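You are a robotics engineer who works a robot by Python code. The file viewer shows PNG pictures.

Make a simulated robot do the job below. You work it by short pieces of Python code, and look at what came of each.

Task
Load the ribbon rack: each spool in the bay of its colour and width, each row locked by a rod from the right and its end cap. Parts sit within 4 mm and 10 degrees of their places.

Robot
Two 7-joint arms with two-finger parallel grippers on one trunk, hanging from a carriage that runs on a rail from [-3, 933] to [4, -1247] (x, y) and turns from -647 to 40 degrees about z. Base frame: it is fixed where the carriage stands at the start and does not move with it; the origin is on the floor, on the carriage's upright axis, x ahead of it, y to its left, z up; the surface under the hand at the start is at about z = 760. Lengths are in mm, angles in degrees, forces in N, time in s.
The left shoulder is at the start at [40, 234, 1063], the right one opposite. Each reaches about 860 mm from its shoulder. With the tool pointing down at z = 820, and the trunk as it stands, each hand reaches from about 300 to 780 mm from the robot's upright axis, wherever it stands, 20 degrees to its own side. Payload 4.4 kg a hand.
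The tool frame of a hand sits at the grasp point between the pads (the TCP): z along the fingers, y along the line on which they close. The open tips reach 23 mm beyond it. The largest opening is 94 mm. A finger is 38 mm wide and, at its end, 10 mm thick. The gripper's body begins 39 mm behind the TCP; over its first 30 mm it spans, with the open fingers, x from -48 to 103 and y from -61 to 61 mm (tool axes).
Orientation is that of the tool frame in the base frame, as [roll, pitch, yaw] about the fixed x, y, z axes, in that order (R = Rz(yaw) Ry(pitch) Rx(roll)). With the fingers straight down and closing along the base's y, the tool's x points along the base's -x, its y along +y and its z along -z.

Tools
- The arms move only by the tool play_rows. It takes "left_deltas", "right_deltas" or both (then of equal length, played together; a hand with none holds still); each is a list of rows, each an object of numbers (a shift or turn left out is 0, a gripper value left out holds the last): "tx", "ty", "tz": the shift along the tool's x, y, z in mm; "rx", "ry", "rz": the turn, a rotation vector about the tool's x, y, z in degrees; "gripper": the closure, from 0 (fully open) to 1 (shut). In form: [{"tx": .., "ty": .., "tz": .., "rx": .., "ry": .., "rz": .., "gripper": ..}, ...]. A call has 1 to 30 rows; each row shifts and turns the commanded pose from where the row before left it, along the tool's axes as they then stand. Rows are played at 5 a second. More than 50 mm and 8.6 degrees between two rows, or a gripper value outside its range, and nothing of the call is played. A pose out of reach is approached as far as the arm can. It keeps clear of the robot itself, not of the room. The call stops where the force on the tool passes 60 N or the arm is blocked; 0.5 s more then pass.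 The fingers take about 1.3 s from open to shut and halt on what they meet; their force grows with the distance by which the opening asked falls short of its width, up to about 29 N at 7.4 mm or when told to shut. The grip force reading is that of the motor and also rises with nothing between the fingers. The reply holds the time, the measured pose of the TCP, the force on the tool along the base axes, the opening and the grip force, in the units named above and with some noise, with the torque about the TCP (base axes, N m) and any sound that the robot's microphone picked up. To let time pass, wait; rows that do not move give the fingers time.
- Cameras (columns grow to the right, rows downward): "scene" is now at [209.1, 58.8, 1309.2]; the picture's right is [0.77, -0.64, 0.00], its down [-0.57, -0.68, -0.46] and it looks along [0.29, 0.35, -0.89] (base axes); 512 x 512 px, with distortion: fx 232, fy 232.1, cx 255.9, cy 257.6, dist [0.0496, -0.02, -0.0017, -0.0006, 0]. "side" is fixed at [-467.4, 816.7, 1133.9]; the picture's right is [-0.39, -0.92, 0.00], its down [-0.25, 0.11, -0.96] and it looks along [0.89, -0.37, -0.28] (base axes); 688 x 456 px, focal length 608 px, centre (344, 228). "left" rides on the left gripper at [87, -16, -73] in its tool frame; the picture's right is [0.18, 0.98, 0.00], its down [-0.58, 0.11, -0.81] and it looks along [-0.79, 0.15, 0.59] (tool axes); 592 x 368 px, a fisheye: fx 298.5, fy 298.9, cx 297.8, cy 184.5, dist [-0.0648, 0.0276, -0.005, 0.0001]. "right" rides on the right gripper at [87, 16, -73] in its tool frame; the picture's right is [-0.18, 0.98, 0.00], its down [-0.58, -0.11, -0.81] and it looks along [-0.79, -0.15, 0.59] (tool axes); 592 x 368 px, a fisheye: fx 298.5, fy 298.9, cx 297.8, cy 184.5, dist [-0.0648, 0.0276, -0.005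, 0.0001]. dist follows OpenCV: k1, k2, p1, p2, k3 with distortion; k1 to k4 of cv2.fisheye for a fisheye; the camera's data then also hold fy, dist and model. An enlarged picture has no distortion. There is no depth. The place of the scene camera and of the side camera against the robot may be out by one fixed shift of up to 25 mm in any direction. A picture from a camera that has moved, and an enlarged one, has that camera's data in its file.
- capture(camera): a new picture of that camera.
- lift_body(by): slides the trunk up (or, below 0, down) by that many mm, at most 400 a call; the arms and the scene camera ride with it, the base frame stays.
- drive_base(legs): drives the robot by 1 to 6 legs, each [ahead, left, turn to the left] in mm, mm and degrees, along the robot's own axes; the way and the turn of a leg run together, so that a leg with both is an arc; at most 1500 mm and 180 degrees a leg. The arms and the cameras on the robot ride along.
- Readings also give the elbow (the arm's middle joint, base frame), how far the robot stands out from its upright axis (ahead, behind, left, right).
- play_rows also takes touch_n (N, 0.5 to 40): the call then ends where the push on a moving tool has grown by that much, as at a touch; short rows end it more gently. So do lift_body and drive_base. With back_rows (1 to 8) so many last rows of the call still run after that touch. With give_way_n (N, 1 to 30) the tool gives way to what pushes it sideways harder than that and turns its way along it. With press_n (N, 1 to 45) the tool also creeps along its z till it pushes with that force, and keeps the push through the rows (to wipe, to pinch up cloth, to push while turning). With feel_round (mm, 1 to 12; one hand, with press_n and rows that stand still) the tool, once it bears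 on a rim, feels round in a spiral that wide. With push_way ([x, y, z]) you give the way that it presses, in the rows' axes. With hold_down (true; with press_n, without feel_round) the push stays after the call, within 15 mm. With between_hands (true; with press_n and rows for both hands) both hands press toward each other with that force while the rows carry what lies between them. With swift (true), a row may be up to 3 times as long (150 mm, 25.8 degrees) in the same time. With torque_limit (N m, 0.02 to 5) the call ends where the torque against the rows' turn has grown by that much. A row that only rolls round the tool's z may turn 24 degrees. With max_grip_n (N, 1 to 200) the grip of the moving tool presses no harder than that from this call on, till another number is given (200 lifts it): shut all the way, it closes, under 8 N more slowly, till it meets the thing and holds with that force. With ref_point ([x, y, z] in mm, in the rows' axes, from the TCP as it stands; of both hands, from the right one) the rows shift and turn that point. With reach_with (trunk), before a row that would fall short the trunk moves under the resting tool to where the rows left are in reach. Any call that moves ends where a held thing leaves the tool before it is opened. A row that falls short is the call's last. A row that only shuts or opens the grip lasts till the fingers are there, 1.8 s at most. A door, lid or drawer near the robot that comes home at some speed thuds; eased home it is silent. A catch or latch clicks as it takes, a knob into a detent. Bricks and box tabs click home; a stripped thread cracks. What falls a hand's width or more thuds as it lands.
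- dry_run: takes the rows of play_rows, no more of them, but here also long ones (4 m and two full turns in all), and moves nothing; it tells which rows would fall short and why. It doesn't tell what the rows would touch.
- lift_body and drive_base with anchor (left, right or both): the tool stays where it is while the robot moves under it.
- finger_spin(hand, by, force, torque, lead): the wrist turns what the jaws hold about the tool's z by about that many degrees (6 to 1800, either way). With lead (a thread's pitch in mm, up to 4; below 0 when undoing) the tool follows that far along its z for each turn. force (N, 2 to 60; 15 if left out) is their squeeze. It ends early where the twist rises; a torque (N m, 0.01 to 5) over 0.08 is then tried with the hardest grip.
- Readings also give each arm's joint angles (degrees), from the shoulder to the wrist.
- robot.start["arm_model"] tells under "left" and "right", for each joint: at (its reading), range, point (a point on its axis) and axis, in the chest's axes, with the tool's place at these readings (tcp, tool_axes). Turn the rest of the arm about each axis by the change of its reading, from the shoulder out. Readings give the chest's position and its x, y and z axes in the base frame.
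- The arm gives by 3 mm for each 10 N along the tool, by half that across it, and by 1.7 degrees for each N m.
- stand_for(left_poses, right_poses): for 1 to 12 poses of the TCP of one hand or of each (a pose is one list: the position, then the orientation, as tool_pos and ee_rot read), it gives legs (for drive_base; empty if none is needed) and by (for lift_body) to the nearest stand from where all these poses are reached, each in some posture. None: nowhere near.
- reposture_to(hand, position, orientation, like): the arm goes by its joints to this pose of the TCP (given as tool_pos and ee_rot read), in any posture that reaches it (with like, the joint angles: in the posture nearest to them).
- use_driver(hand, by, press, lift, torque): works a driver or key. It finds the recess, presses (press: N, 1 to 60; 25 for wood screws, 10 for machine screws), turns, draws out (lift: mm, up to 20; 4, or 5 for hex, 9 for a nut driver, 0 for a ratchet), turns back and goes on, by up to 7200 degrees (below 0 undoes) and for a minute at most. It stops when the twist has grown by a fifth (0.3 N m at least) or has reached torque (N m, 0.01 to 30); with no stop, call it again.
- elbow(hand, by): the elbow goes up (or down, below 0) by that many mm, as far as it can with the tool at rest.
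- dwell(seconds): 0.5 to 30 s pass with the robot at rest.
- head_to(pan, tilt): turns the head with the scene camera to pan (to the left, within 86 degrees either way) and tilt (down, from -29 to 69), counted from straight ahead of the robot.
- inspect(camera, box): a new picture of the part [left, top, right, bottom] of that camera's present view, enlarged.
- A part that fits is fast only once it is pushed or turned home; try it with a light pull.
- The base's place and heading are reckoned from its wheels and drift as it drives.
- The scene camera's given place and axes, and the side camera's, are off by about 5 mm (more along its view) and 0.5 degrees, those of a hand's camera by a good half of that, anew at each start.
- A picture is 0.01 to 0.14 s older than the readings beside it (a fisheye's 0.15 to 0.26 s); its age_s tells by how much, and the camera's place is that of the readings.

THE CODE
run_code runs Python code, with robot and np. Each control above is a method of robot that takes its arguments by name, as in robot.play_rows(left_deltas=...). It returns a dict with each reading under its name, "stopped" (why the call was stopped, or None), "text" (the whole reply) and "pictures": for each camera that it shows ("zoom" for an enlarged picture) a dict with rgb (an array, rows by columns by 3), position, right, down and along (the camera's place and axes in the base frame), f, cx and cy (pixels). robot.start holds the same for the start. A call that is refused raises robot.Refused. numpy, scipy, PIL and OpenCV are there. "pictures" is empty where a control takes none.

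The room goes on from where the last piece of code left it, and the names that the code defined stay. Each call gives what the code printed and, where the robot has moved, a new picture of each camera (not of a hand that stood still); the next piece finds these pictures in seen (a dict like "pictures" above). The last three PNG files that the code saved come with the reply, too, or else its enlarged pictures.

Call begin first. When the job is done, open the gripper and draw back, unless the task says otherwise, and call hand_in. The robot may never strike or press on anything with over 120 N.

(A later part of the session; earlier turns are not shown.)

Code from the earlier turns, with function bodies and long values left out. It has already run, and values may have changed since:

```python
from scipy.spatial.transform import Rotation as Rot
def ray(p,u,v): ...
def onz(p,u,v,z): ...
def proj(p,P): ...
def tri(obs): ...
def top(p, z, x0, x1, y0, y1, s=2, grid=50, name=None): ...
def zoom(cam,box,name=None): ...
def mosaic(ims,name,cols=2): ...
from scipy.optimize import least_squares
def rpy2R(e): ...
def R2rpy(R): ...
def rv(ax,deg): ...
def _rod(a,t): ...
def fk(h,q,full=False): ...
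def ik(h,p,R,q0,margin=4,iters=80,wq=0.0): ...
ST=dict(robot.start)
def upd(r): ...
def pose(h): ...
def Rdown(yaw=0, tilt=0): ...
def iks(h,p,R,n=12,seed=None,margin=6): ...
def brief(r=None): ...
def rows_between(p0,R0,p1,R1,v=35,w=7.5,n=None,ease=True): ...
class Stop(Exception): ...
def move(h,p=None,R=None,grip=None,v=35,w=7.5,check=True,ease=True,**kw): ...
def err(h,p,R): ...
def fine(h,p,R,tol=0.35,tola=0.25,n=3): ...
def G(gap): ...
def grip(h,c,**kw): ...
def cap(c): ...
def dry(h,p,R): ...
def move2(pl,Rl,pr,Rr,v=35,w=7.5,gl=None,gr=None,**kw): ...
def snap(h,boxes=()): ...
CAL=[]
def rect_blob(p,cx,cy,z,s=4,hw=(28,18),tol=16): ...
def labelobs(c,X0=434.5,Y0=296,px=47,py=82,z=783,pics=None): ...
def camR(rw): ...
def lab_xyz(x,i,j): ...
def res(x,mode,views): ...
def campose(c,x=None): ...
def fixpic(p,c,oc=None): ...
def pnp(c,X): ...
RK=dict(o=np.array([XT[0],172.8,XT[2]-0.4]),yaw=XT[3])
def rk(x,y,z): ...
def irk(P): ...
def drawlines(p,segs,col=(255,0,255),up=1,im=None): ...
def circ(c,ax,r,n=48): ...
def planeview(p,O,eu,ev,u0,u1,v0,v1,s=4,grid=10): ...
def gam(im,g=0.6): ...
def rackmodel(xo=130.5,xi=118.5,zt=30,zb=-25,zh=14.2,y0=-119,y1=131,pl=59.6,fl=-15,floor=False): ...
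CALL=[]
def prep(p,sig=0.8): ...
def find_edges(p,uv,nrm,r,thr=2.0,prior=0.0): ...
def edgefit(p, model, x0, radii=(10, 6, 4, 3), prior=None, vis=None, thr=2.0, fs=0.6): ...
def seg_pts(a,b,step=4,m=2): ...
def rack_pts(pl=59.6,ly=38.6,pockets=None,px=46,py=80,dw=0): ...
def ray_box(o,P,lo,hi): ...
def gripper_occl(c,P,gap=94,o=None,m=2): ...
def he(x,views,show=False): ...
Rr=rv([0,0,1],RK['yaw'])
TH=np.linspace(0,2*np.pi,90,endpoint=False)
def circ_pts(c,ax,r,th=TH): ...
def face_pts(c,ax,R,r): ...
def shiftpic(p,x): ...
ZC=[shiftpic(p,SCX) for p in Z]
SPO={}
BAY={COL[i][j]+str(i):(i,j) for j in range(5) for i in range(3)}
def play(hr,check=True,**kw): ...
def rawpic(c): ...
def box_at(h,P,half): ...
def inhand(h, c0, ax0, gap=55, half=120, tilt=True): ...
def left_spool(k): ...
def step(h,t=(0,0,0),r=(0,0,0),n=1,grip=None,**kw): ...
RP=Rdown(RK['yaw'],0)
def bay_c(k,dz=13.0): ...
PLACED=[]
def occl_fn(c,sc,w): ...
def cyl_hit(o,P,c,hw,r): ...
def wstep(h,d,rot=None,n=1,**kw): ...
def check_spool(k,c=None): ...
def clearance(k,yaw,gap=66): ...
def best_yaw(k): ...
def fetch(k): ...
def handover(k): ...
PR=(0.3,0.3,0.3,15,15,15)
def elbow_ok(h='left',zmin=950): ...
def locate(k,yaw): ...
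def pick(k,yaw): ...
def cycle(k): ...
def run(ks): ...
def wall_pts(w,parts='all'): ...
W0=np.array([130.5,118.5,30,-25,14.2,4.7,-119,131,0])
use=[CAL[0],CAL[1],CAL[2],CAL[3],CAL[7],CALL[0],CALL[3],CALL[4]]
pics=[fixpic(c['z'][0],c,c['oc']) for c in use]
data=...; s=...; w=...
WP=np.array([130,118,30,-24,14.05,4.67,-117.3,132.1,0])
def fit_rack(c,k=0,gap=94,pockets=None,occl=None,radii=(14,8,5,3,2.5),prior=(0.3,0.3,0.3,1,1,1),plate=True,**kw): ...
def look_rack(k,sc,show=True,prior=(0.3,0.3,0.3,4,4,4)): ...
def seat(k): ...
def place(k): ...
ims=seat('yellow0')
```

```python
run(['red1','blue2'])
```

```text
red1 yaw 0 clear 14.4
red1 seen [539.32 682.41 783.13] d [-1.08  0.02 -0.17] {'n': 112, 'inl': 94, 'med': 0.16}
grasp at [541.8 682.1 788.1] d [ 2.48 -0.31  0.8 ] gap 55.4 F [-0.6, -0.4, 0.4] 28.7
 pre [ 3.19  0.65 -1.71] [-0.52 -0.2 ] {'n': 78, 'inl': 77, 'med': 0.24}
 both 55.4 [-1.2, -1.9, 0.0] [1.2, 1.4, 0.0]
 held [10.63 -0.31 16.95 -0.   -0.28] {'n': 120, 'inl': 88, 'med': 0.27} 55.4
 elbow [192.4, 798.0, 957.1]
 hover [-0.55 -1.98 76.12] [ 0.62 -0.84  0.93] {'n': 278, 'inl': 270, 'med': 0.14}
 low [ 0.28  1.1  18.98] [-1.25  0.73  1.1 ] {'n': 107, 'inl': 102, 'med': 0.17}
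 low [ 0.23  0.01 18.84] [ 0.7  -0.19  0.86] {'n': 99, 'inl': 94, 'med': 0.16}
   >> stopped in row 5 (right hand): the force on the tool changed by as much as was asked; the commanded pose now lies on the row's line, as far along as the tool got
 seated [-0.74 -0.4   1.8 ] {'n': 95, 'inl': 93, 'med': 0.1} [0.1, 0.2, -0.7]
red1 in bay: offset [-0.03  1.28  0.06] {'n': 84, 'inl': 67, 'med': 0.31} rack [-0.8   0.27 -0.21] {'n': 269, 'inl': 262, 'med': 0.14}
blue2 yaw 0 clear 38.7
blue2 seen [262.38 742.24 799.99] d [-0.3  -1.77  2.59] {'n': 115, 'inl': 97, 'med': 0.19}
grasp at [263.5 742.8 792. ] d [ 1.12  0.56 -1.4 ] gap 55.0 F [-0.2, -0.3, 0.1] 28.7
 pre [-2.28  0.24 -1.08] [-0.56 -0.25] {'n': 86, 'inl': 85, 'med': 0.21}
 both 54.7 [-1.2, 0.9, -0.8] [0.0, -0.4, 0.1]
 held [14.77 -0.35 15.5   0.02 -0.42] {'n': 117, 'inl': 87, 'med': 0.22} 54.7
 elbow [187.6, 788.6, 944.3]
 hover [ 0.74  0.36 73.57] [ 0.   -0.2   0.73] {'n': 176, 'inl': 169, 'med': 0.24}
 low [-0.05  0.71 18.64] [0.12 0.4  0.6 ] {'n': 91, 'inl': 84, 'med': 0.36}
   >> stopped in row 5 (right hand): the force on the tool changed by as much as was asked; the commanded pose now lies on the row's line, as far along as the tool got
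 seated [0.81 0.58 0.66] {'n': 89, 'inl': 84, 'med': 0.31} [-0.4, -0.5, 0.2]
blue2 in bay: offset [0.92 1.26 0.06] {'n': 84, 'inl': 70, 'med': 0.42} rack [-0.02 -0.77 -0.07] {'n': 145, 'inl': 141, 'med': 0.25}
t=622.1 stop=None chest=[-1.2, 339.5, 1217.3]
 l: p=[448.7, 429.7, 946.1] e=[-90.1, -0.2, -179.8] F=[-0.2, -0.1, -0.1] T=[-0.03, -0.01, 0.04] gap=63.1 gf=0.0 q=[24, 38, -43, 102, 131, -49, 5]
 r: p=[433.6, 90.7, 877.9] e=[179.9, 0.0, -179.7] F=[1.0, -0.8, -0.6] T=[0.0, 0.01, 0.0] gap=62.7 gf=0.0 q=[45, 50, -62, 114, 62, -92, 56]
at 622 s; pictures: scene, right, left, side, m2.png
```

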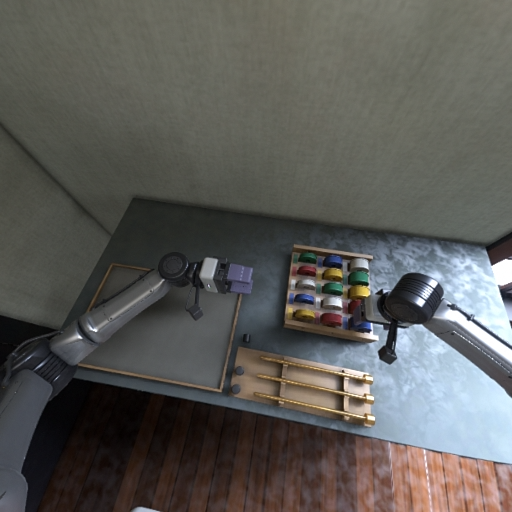

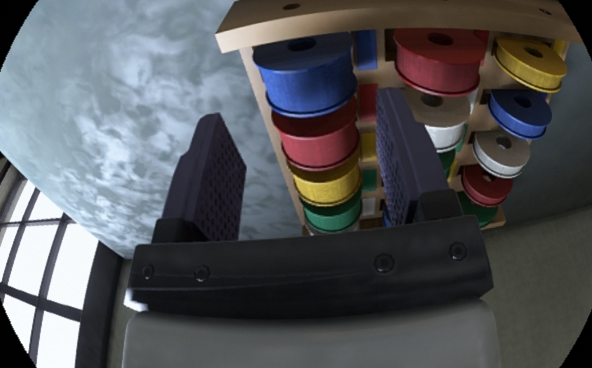

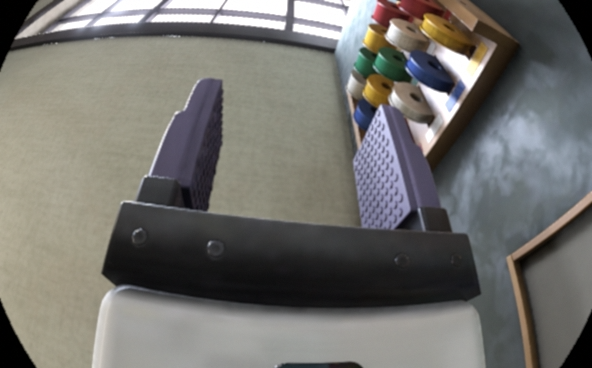

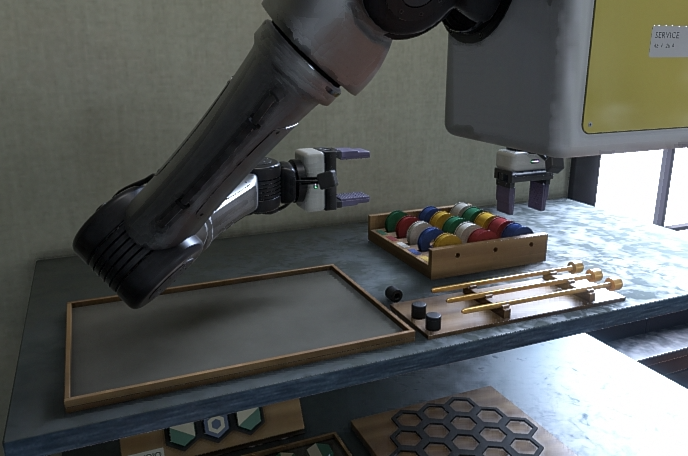

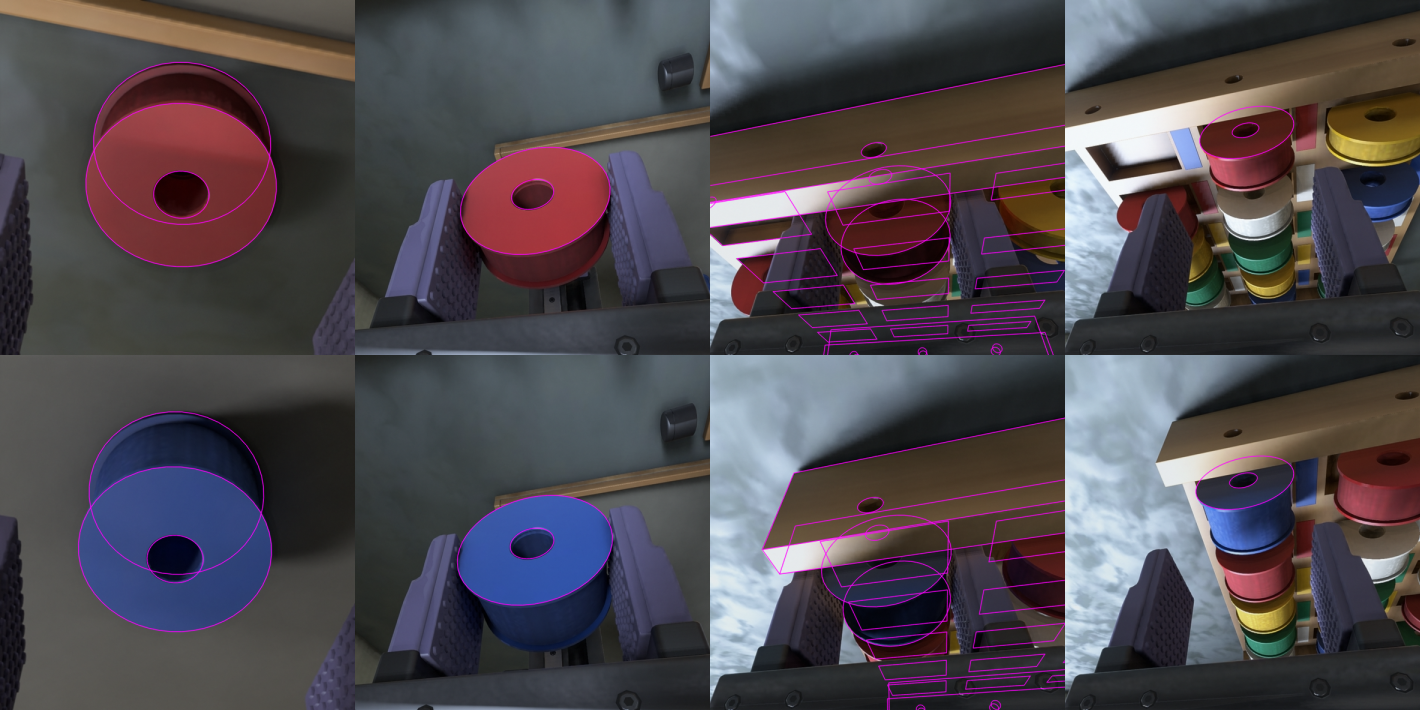

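```python
OFF={}
def check_spool(k,c=None,show=True):
    c=snap('right',[[150,0,450,240]]) if c is None else c
    g=ST['right_finger_gap']
    x,info=fit_rack(c,gap=g,occl=occl_fn(c,[0,0,-500],1),radii=(10,8,5,3,2.5),prior=PR,pockets=[])
    p=fixpic(c['z'][0],c,c['oc']);w=SPO[k]['w'];f0=bay_c(k,13.7)-Rr[:,0]*w/2
    def vis(P,uv,x):
        v=(~gripper_occl(c,P,g))&(P[:,2]>RK['o'][2]+2);Q=(P-RK['o'])@Rr;o=irk(p['position'])
        v&=~ray_box(o,Q,[-131.5,-121,-25],[-117,133,31])
        for kk in PLACED:
            if kk!=k: v&=~cyl_hit(o,Q,irk(bay_c(kk)),SPO[kk]['w']/2+1.5,30)
        return v
    y,inf2=edgefit(p,lambda y:face_pts(f0+y,Rr[:,0],28.0,8.2),np.zeros(3),radii=(14,8,4,3),prior=np.array([0.3,0.1,3]),vis=vis,thr=1.2)
    im=drawlines(p,[circ(f0+y,Rr[:,0],28),circ(f0+y,Rr[:,0],8.2)])
    print(k,'in bay: offset',y,inf2,'rack',x[:3],info);OFF[k]=y
    o0,R0=campose(c);o1,R1=c['oc'];D=R1@R0.T;c['pt']=o1+D@(c['p']-o0);SPO[k]['lastc']=c
    return im
def recentre(k):
    move('right',bay_c(k,13.7)+[0,0,77],RP,grip=G(65))
    im0=check_spool(k);y=OFF[k].copy();pt=SPO[k]['lastc']['pt']
    if abs(y[1])<1.3: return [im0]
    tg=bay_c(k,13.7)+[y[0]*0.5,y[1],15]
    wstep('right',[tg[0]-pt[0],tg[1]-pt[1],-35],n=2)
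    wstep('right',[0,0,tg[2]-pt[2]+35],n=3,touch_n=4)
    grip('right',1.0);print(' gap',ST['right_finger_gap'],ST['right_force'])
    wstep('right',[0,0,2.0]);wstep('right',[0,-y[1],0])
    wstep('right',[0,0,-4],n=2,touch_n=3,check=False)
    grip('right',G(64));step('right',(0,0,-62),n=3)
    return [im0,check_spool(k)]
ims=recentre('yellow0');mosaic(ims,'m1.png',2)
```

```text
yellow0 in bay: offset [ 0.79 -3.11  0.14] {'n': 87, 'inl': 63, 'med': 0.32} rack [ 0.25 -0.21 -0.73] {'n': 246, 'inl': 242, 'med': 0.13}
 gap 54.7 [-0.3, -0.1, -0.1]
   >> stopped in row 2 (right hand): the force on the tool changed by as much as was asked; the commanded pose now lies on the row's line, as far along as the tool got
yellow0 in bay: offset [ 0.93 -1.53 -0.02] {'n': 86, 'inl': 70, 'med': 0.34} rack [-0.04 -0.28  0.56] {'n': 239, 'inl': 235, 'med': 0.15}
at 632 s; pictures: scene, right, side, m1.png
```

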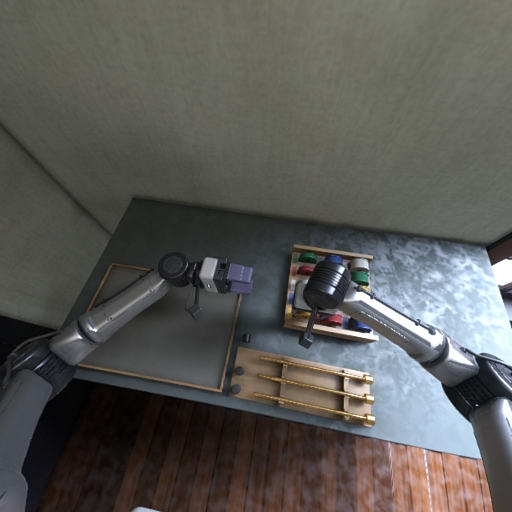

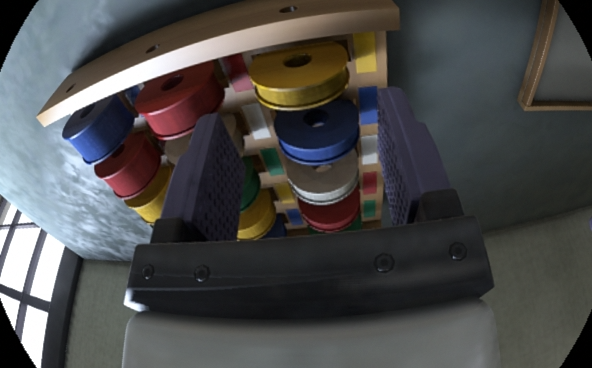

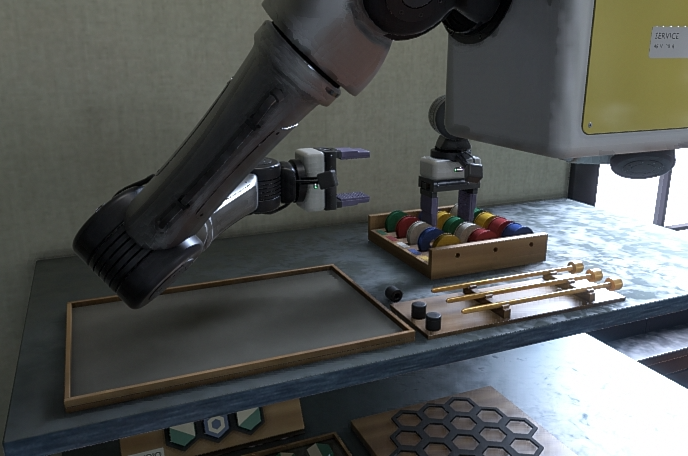

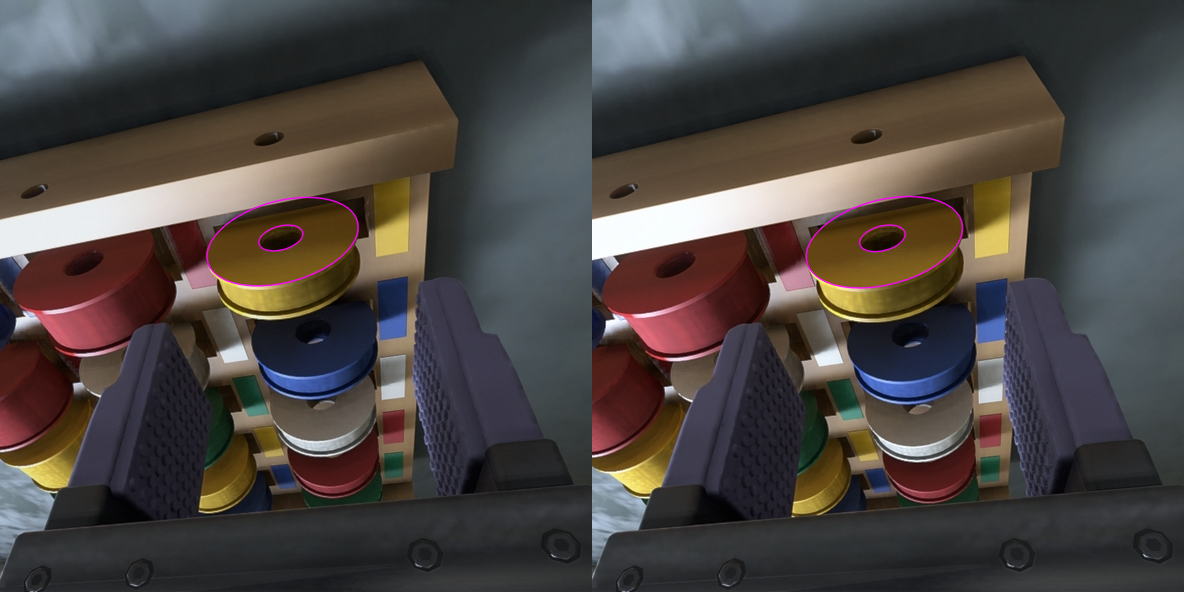

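```python
ims=recentre('blue0')+recentre('green1')
move('left',[420,560,930],Rdown(0,0))
RV=[]
for p,y,t in [((300,130,900),0,0),((290,290,900),0,0),((270,40,880),80,0),((265,250,880),80,0)]:
    t_=dry('right',p,Rdown(y,t))['text']
    if 'every row' not in t_: print(p,t_); continue
    move('right',p,Rdown(y,t)); RV.append(snap('right',[[150,0,450,240]]));print(ST['right_joint angles'],ST['right_elbow'])
mosaic([c['z'][0] for c in RV],'m1.png',2);brief()
```

```text
blue0 in bay: offset [-1.15  2.17  1.12] {'n': 85, 'inl': 74, 'med': 0.26} rack [-1.57  0.25 -0.71] {'n': 159, 'inl': 155, 'med': 0.16}
 gap 55.3 [-0.3, 0.2, 0.6]
   >> stopped in row 2 (right hand): the force on the tool changed by as much as was asked; the commanded pose now lies on the row's line, as far along as the tool got
blue0 in bay: offset [-0.57 -1.51  0.36] {'n': 84, 'inl': 72, 'med': 0.23} rack [ 0.   -0.37 -0.52] {'n': 156, 'inl': 152, 'med': 0.19}
green1 in bay: offset [-0.21 -0.51  0.04] {'n': 82, 'inl': 49, 'med': 0.71} rack [-2.16 -0.92  2.14] {'n': 97, 'inl': 75, 'med': 0.4}
[36.3, 53.4, -63.5, 139.4, 56.2, -99.0, 75.2] [195.3, -178.3, 1025.4]
[55.9, 25.8, -87.3, 131.0, 58.4, -100.4, 101.6] [330.9, -29.9, 1019.5]
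[64.1, 73.5, -102.6, 140.9, 55.0, -73.5, -6.5] [154.1, -243.9, 1151.5]
[62.0, 32.9, -99.6, 137.2, 55.8, -90.8, 25.5] [330.6, -72.7, 1052.3]
t=659.2 stop=None chest=[-1.3, 339.7, 1213.4]
 l: p=[419.6, 560.5, 930.3] e=[-179.7, -0.2, 179.9] F=[0.0, -0.4, 0.6] T=[-0.01, 0.02, 0.02] gap=63.1 gf=0.0 q=[61, 52, -76, 121, 71, -91, 67]
 r: p=[263.1, 247.2, 878.2] e=[180.0, 0.2, -99.8] F=[1.1, 0.4, -0.5] T=[-0.01, 0.0, -0.01] gap=64.2 gf=0.1 q=[62, 33, -100, 137, 56, -91, 26]
at 659 s; pictures: scene, right, left, side, m1.png
```

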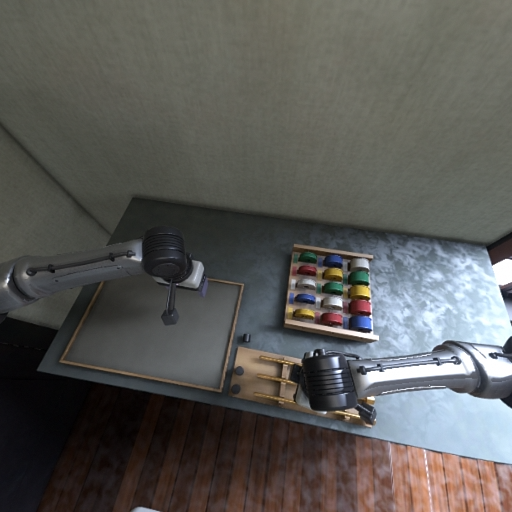

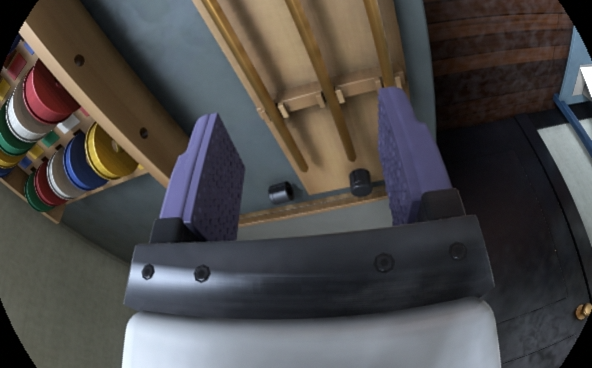

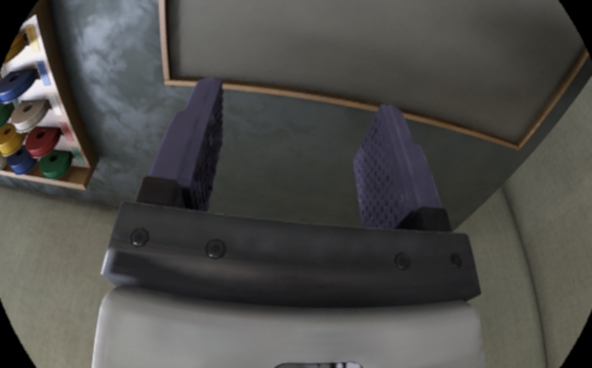

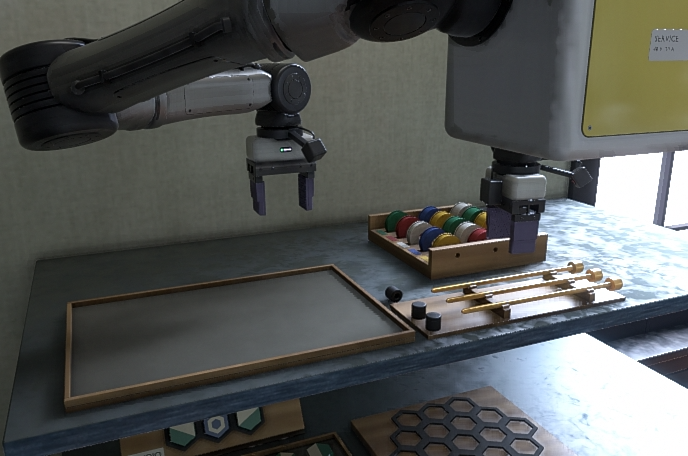

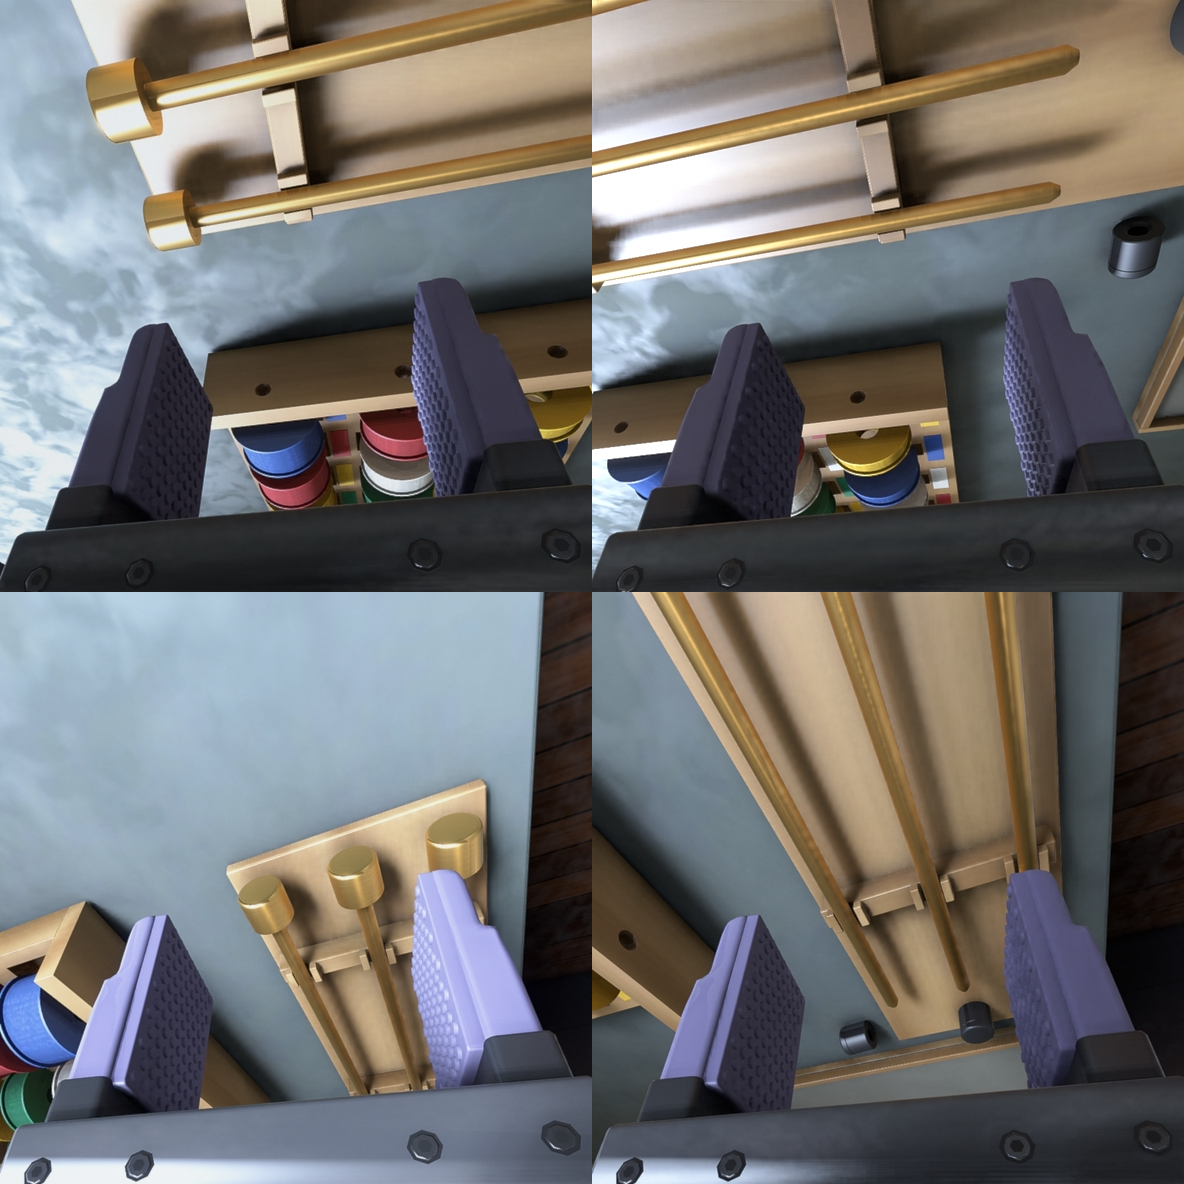

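```python
RPc=[fixpic(c['z'][0],c) for c in RV]
print('A tip',tri([(RPc[1],467,190),(RPc[3],302,413)]))
print('B tip',tri([(RPc[1],485,56),(RPc[3],373,398)]))
print('A head',tri([(RPc[0],172,220),(RPc[2],266,312)]))
print('B head',tri([(RPc[0],124,100),(RPc[2],356,285)]))
print('cap lying',tri([(RPc[1],544,247),(RPc[3],265,444)]))
def cyl_sil(o,A,B,r,n=30):
    # silhouette lines of a cylinder from A to B seen from o
    A=np.array(A,float);B=np.array(B,float);d=(B-A)/np.linalg.norm(B-A);v=o-A;v=v-d*(v@d);D=np.linalg.norm(v);u=v/D;w=np.cross(d,u)
    ca=r/D;sa=np.sqrt(1-ca*ca);s=np.linspace(0,1,n)[:,None];out=[]
    for sg in(-1,1): out.append(A+s*(B-A)+r*(ca*u+sg*sa*w))
    return np.vstack(out),np.tile(d,(2*n,1))
def multi_fit(pics,model,x0,radii=(10,6,4,3),prior=None,vis=None,thr=1.5):
    x=np.array(x0,float);x0=x.copy()
    for r_ in radii:
        data=[]
        for i,p in enumerate(pics):
            P,T=model(x,p)
            uv=proj(p,P);t=proj(p,P+0.05*T)-uv;t/=np.linalg.norm(t,axis=1)[:,None]+1e-12;n=np.stack([-t[:,1],t[:,0]],1)
            off,ok,b=find_edges(p,np.nan_to_num(np.clip(uv,-1e3,3e3)),np.nan_to_num(n),r_,thr,prior=0.7)
            ok&=((P-p['position'])@p['along'])>10
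            if vis is not None: ok&=vis(i,P)
            data.append((p,ok,uv+off[:,None]*n,n))
        def f(y):
            e=np.concatenate([((proj(p,model(y,p)[0][ok])-tg[ok])*n[ok]).sum(1) for p,ok,tg,n in data])
            return e if prior is None else np.r_[e,(y-x0)*prior]
        s=least_squares(f,x,loss='cauchy',f_scale=max(0.6,r_/6));x=s.x
    N=sum(d[1].sum() for d in data);e=s.fun[:N]
    return x,dict(n=[int(d[1].sum()) for d in data],inl=int((np.abs(e)<1).sum()),med=round(float(np.median(np.abs(e))),2))
for nm,x0 in(('A',297),('B',252),('C',207)):
    m=lambda x,p:cyl_sil(p['position'],[x[0],100,x[1]],[x[2],340,x[3]],x[4],60)
    x,info=multi_fit(RPc,m,[x0,786,x0,786,4],radii=(16,10,6,4,3),vis=lambda i,P:~gripper_occl(RV[i],P,65),prior=np.array([.1,.1,.1,.1,1]));print(nm,x,info)
```

```text
A tip (array([301.5 , 359.74, 783.89]), [0.6, 0.6])
B tip (array([257.65, 359.78, 784.88]), [0.5, 0.5])
A head (array([297.83,  74.59, 786.32]), [0.0, 0.0])
B head (array([254.4 ,  75.15, 786.62]), [0.2, 0.2])
cap lying (array([346.98, 406.43, 766.06]), [0.7, 0.7])
code45:11: RuntimeWarning: invalid value encountered in sqrt
  ca=r/D;sa=np.sqrt(1-ca*ca);s=np.linspace(0,1,n)[:,None];out=[]
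A [299.01 785.79 297.26 792.84   3.88] {'n': [66, 97, 49, 68], 'inl': 212, 'med': 0.42}
B [258.02 753.51 259.69 767.67   4.48] {'n': [55, 72, 65, 77], 'inl': 183, 'med': 0.61}
C [204.68 788.23 206.61 785.3    4.56] {'n': [0, 0, 0, 41], 'inl': 39, 'med': 0.11}
at 659 s; pictures: none, as the robot has not moved
```

```python
RODS={}
for nm,x0,x1 in(('A',298.1,301.2),('B',254.7,257.4),('C',211,214)):
    m=lambda x,p:cyl_sil(p['position'],[x[0],100,x[1]],[x[2],340,x[3]],x[4],60)
    x,info=multi_fit(RPc,m,[x0,785.5,x1,785,4],radii=(5,4,3),vis=lambda i,P:~gripper_occl(RV[i],P,65),prior=np.array([.3,.3,.3,.3,3]));print(nm,x,info)
    RODS[nm]=x
def rodline(x,y): return np.array([x[0]+(x[2]-x[0])*(y-100)/240,y,x[1]+(x[3]-x[1])*(y-100)/240])
def rodsegs(x,p,yh=66,Lh=17,Rh=11,yt=361):
    S=[];d=rodline(x,340)-rodline(x,100)
    P,_=cyl_sil(p['position'],rodline(x,yh+Lh),rodline(x,yt-5),x[4],2);S+=[P[:2],P[2:]]
    P,_=cyl_sil(p['position'],rodline(x,yh),rodline(x,yh+Lh),Rh,2);S+=[P[:2],P[2:]]
    S+=[circ(rodline(x,yh),d,Rh),circ(rodline(x,yh+Lh),d,Rh),circ(rodline(x,yt),d,2)]
    return S
mosaic([drawlines(p,sum([rodsegs(RODS[n],p) for n in 'ABC'],[]),up=1.5) for p in RPc],'m1.png',2)
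```

```text
A [299.02 785.78 297.53 792.33   3.89] {'n': [67, 97, 49, 62], 'inl': 211, 'med': 0.38}
B [255.04 788.12 256.12 791.68   3.86] {'n': [57, 79, 53, 79], 'inl': 197, 'med': 0.44}
C [212.   778.39 214.87 783.61   3.99] {'n': [0, 2, 0, 42], 'inl': 43, 'med': 0.12}
at 659 s; pictures: m1.png
```

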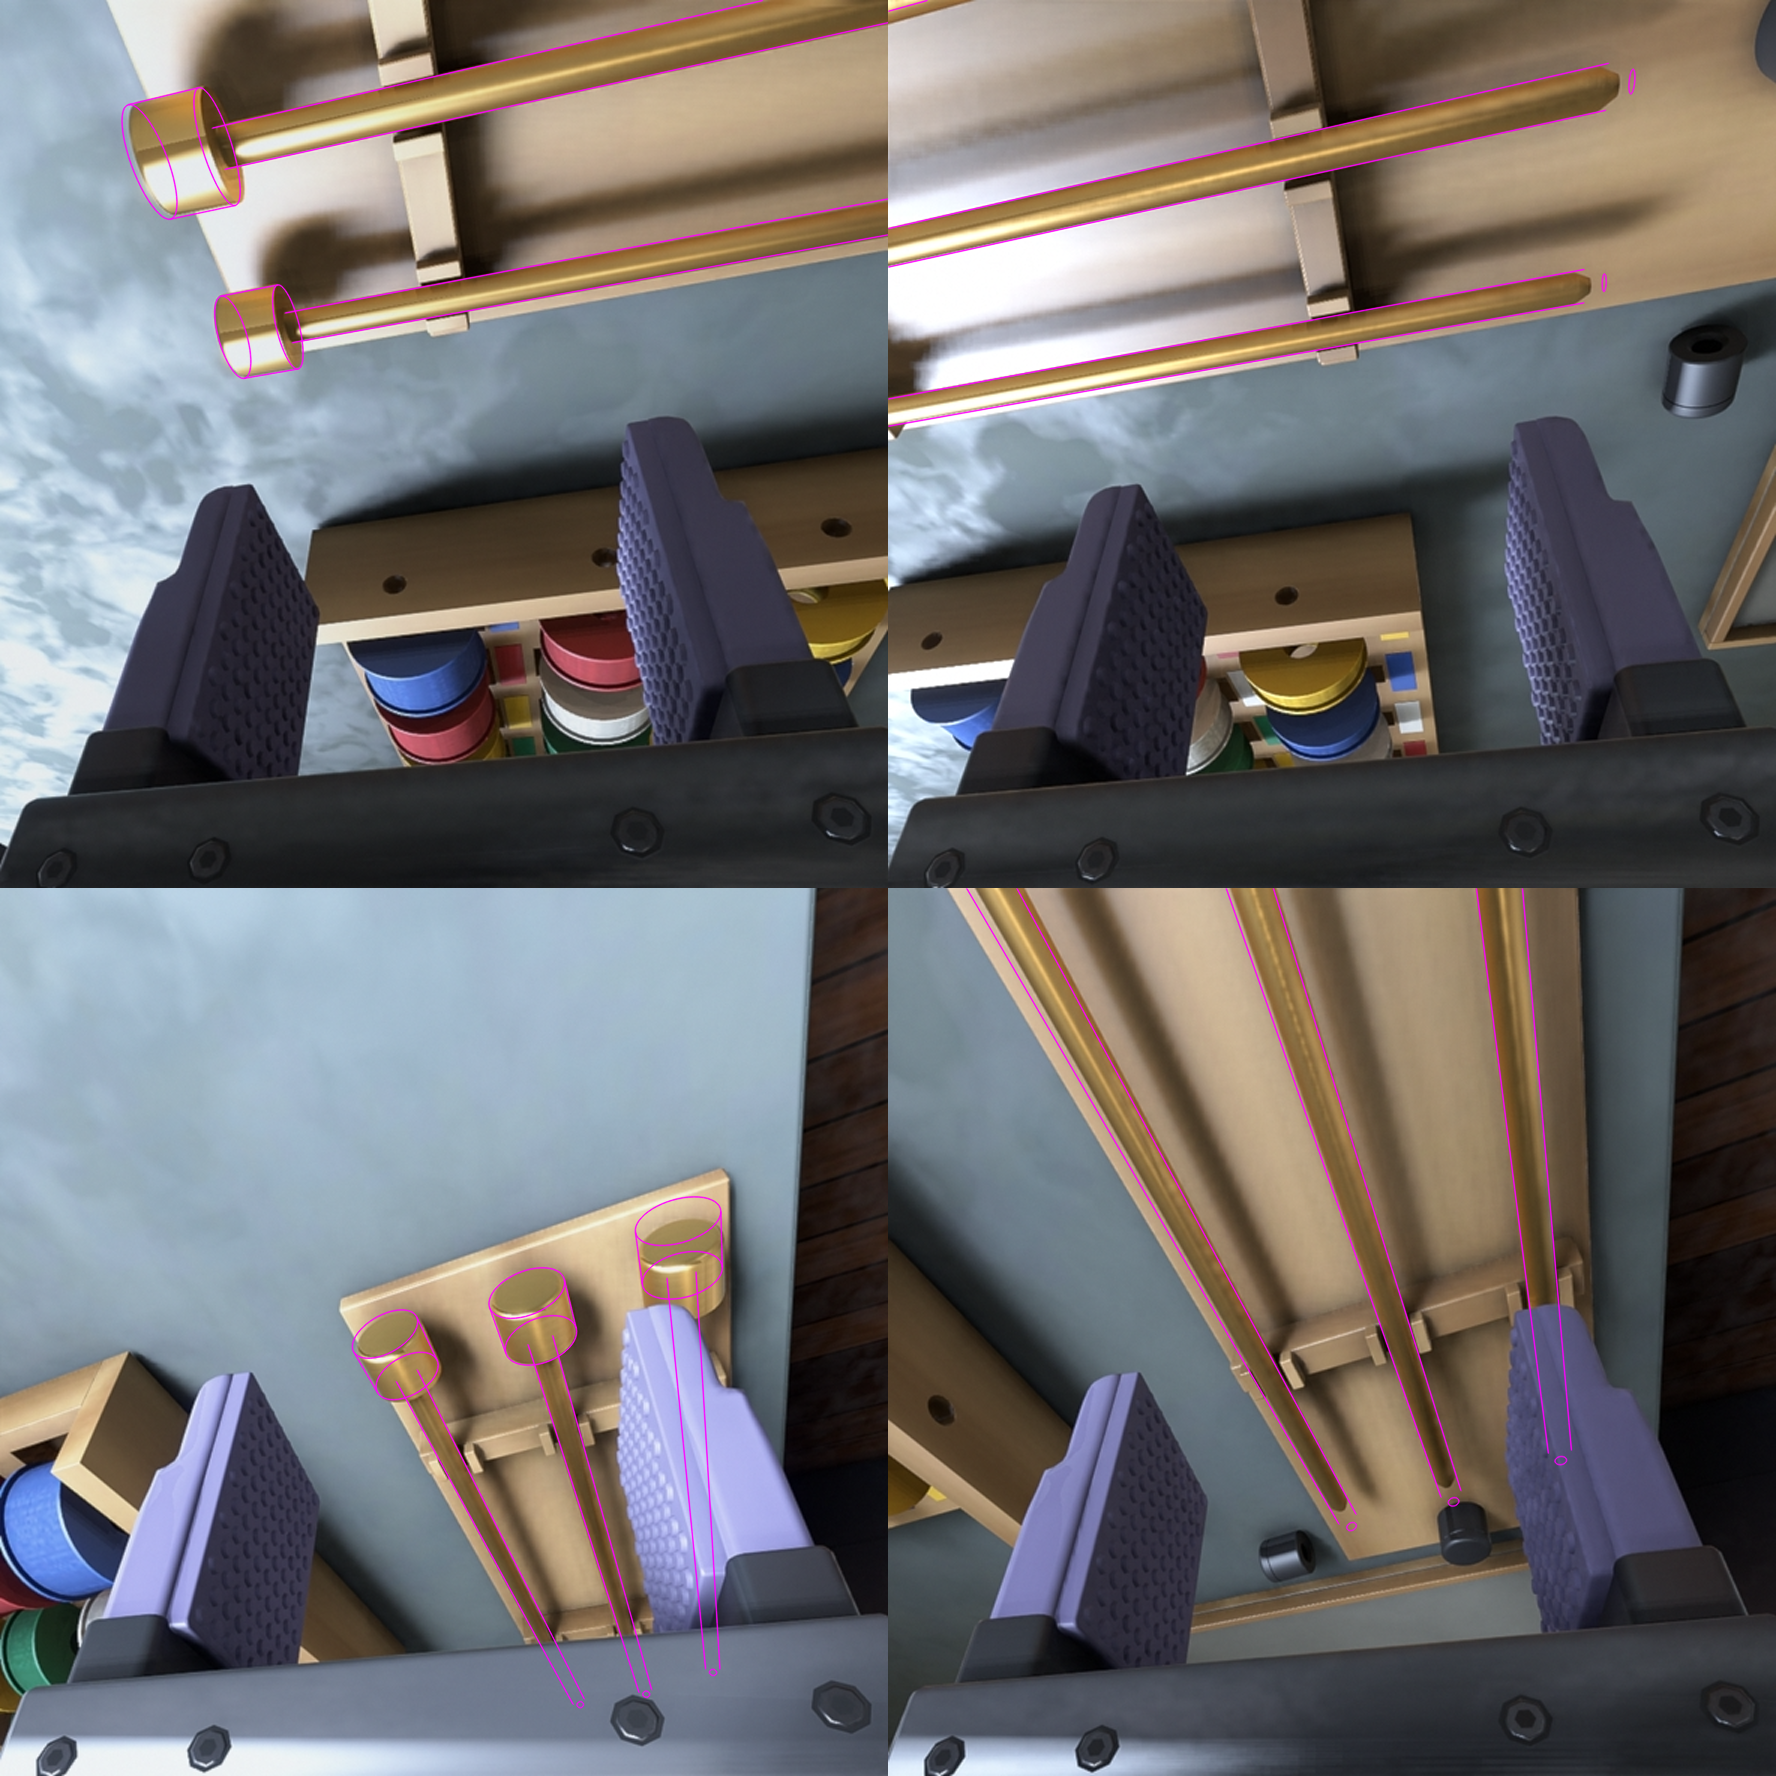

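```python
RPc=[]
for c in RV:
    x,info=fit_rack(c,gap=65,occl=occl_fn(c,[0,0,-500],1),radii=(12,8,5,3,2.5),prior=(0.6,0.6,0.6,15,15,15),pockets=[],plate=False);print(c['p'],x,info)
    RPc.append(fixpic(c['z'][0],c,c['oc']))
print('A tip',tri([(RPc[1],467,190),(RPc[3],302,413)]))
print('B tip',tri([(RPc[1],485,56),(RPc[3],373,398)]))
print('A head',tri([(RPc[0],172,220),(RPc[2],266,312)]))
print('B head',tri([(RPc[0],124,100),(RPc[2],356,285)]))
print('cap lying',tri([(RPc[1],544,247),(RPc[3],265,444)]))
for nm,x0,x1 in(('A',298.1,299.2),('B',254.7,256.4),('C',210,211)):
    m=lambda x,p:cyl_sil(p['position'],[x[0],100,x[1]],[x[2],340,x[1]],3.95,60)
    x,info=multi_fit(RPc,m,[x0,787,x1],radii=(8,5,4,3),vis=lambda i,P:~gripper_occl(RV[i],P,65),prior=np.array([.3,.3 if nm!='C' else 30,.3]));print(nm,x,info)
    RODS[nm]=np.array([x[0],x[1],x[2],x[1],3.95])
z=ZC[3]
for nm,(a,b) in dict(A=((636-512,686-512),(993-512,757-512)),B=((627-512,742-512),(998-512,819-512)),C=((617-512,800-512),(1003-512,884-512))).items(): print(nm,onz(z,*a,787),onz(z,*b,787))
print(onz(z,59,729-512,789),onz(z,48,787-512,789),onz(z,82,627-512,773))
```

```text
[300.2 128.3 899.9] [ 0.26 -0.63  0.47  0.   -0.01 -0.16] {'n': 124, 'inl': 124, 'med': 0.17}
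[292.4 290.8 899.5] [ 0.5  -0.17 -0.79 -0.01 -0.01  0.01] {'n': 126, 'inl': 124, 'med': 0.14}
[269.1  40.6 881.7] [ 0.26 -0.65  0.09 -0.   -0.    0.  ] {'n': 29, 'inl': 27, 'med': 0.09}
[263.1 247.2 878.2] [ 0.58 -0.54 -2.66 -0.   -0.    0.  ] {'n': 45, 'inl': 44, 'med': 0.14}
A tip (array([300.27, 359.37, 787.08]), [0.2, 0.2])
B tip (array([256.72, 359.32, 788.27]), [0.3, 0.3])
A head (array([297.42,  74.91, 786.73]), [0.0, 0.0])
B head (array([254.13,  75.38, 787.16]), [0.2, 0.2])
cap lying (array([345.39, 405.59, 769.43]), [0.2, 0.2])
A [296.82 789.5  298.93] {'n': [70, 95, 49, 86], 'inl': 242, 'med': 0.32}
B [254.55 788.82 256.66] {'n': [57, 79, 52, 77], 'inl': 197, 'med': 0.43}
C [211.46 787.   212.18] {'n': [0, 0, 0, 40], 'inl': 32, 'med': 0.42}
A [301.44 359.02 787.  ] [298.56  64.13 787.  ]
B [258.05 359.33 787.  ] [254.84  64.41 787.  ]
C [216.27 360.16 787.  ] [212.49  64.87 787.  ]
[259.51 406.38 789.  ] [217.36 406.25 789.  ] [345.41 404.58 773.  ]
at 659 s; pictures: none, as the robot has not moved
```

```python
upd(robot.lift_body(by=60))
move('left',[380,780,960],Rdown(0,0))
cch=np.array(ST['chest position']);print(cch)
for p,y in[((213,175,803),90),((213,175,860),90),((256,175,803),90),((350,590,800),90),((410,590,800),90),((350,520,800),90),((410,490,800),90),((105,92,816),0),((105,172,816),0),((105,252,816),0),((150,252,850),0),((375,252,816),0),((690,92,816),0),((690,252,816),0)]:
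    q,e=ik('right',np.array(p)-cch,Rdown(y),ST['right_joint angles'],margin=2);print(p,y,np.round(q),round(e,1),fk('right',q,True)[2][3]+cch)
```

```text
[  -0.5  339.7 1275.9]
(213, 175, 803) 90 [  50.   43. -115.  129.   32.  -74.   11.] 0.2 [ 257.32 -128.61 1078.21]
(213, 175, 860) 90 [  55.   45. -113.  137.   37.  -81.   13.] 0.0 [ 265.5  -138.18 1100.16]
(256, 175, 803) 90 [  53.   43. -112.  124.   38.  -72.    6.] 0.0 [ 268.52 -127.16 1089.47]
(350, 590, 800) 90 [ 45. -21. -90.  57.  45. -80.  -9.] 8.2 [ 277.19  268.72 1034.99]
(410, 590, 800) 90 [  54.  -21. -100.   49.   61.  -70.  -11.] 30.0 [ 311.43  268.3  1074.09]
(350, 520, 800) 90 [  54.  -11. -102.   71.   57.  -76.    0.] 0.0 [ 326.69  207.69 1056.17]
(410, 490, 800) 90 [  56.   -8. -100.   67.   60.  -74.   -8.] 0.0 [ 341.47  188.32 1068.14]
(105, 92, 816) 0 [  24.   63. -104.  139.   12.  -75.   93.] 0.0 [ 114.1  -214.15 1092.51]
(105, 172, 816) 0 [  23.   48. -102.  138.   14.  -88.   98.] 0.0 [ 141.92 -150.17 1019.99]
(105, 252, 816) 0 [  23.   32. -101.  133.   17.  -97.  102.] 0.1 [163.05 -69.64 967.07]
(150, 252, 850) 0 [  29.   33.  -97.  136.   26. -100.  101.] 0.0 [198.95 -70.11 984.27]
(375, 252, 816) 0 [ 45.  30. -86. 106.  48. -83.  77.] 0.0 [ 281.84  -55.66 1037.99]
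(690, 92, 816) 0 [ 64.  10. -85.  19.  80. -66.  10.] 12.9 [ 377.85   71.91 1115.76]
(690, 252, 816) 0 [ 64.  -3. -84.  19.  73. -66.  24.] 26.4 [ 374.98  154.85 1113.93]
at 663 s; pictures: scene, right, left, side
```

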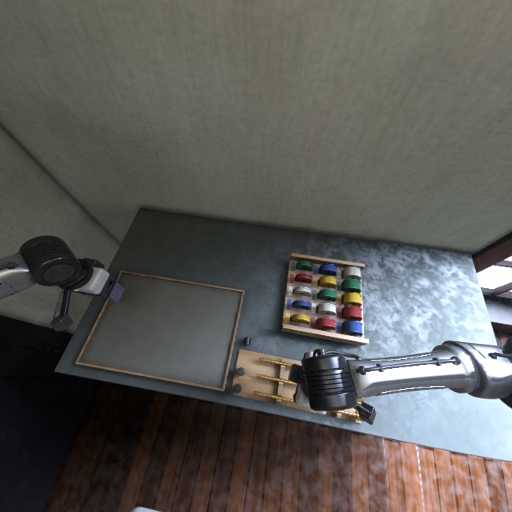

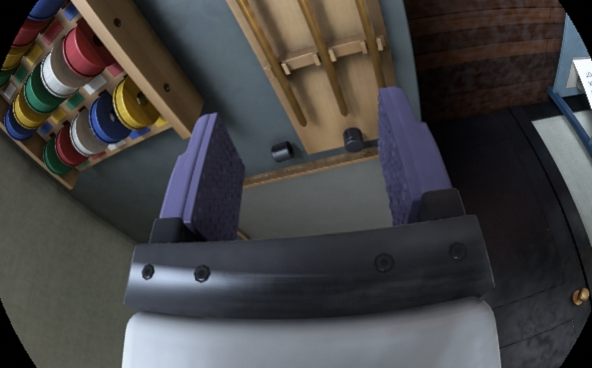

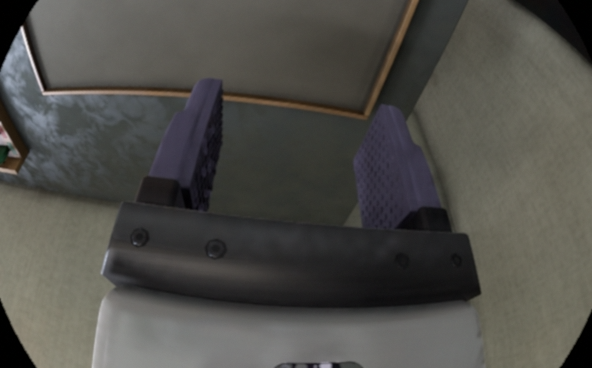

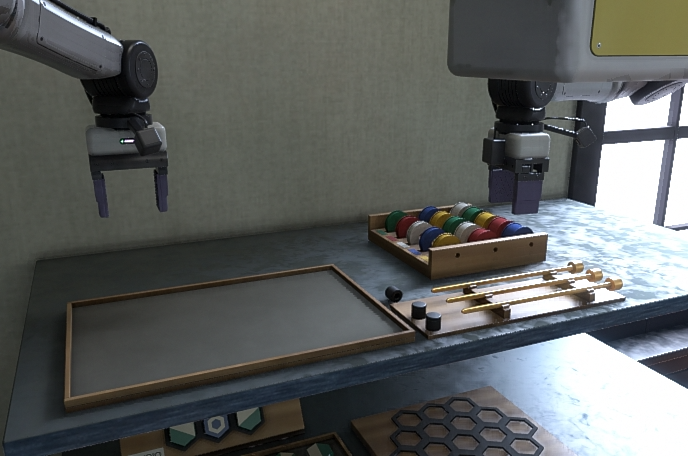

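```python
def rod_from_view(c,A,B,r=3.95,gap=30,radii=(30,16,8,4,3),fixz=True):
    # refine a rod's line (A,B: two points on it) sideways only
    p=fixpic(c['z'][0],c);A=np.array(A,float);B=np.array(B,float);d=(B-A)/np.linalg.norm(B-A);e=np.cross([0,0,1],d);e/=np.linalg.norm(e)
    m=lambda x,p:cyl_sil(p['position'],A+e*x[0],B+e*x[1],x[2],50)
    best=None
    for o in(0,-1.5,1.5,-3,3):
        x,info=multi_fit([p],m,[o,o,r],radii=radii,vis=lambda i,P:~gripper_occl(c,P,gap),prior=np.array([.1,.1,20]))
        if best is None or info['inl']>best[1]['inl']: best=(x,info)
    x,info=best;P,_=m(x,p)
    return A+e*x[0],B+e*x[1],x,info,drawlines(p,[P[:50],P[50:]])
RC=Rdown(89.3,0)
move('right',[213.8,175,845],RC,grip=G(28))
c=snap('right',[[190,0,410,200]])
A_,B_,x,info,im=rod_from_view(c,[213.2,135,788],[214.6,245,788],gap=28,radii=(10,6,4,3));print(A_,B_,x,info);mosaic([im],'m1.png',1);brief()
```

```text
[212.77 135.01 788.  ] [214.24 245.   788.  ] [0.43 0.36 3.81] {'n': [100], 'inl': 96, 'med': 0.06}
t=664.7 stop=None chest=[-0.5, 339.6, 1275.9]
 l: p=[379.8, 781.0, 959.8] e=[179.9, 0.1, 179.9] F=[-0.5, 0.1, 1.0] T=[-0.01, 0.0, -0.01] gap=63.1 gf=0.0 q=[51, 81, -74, 116, 75, -72, 36]
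 r: p=[212.7, 174.6, 842.8] e=[180.0, -0.1, -90.9] F=[1.7, 1.2, 0.4] T=[-0.02, 0.02, 0.02] gap=28.1 gf=0.1 q=[53, 45, -113, 135, 36, -79, 12]
at 665 s; pictures: scene, right, side, m1.png
```

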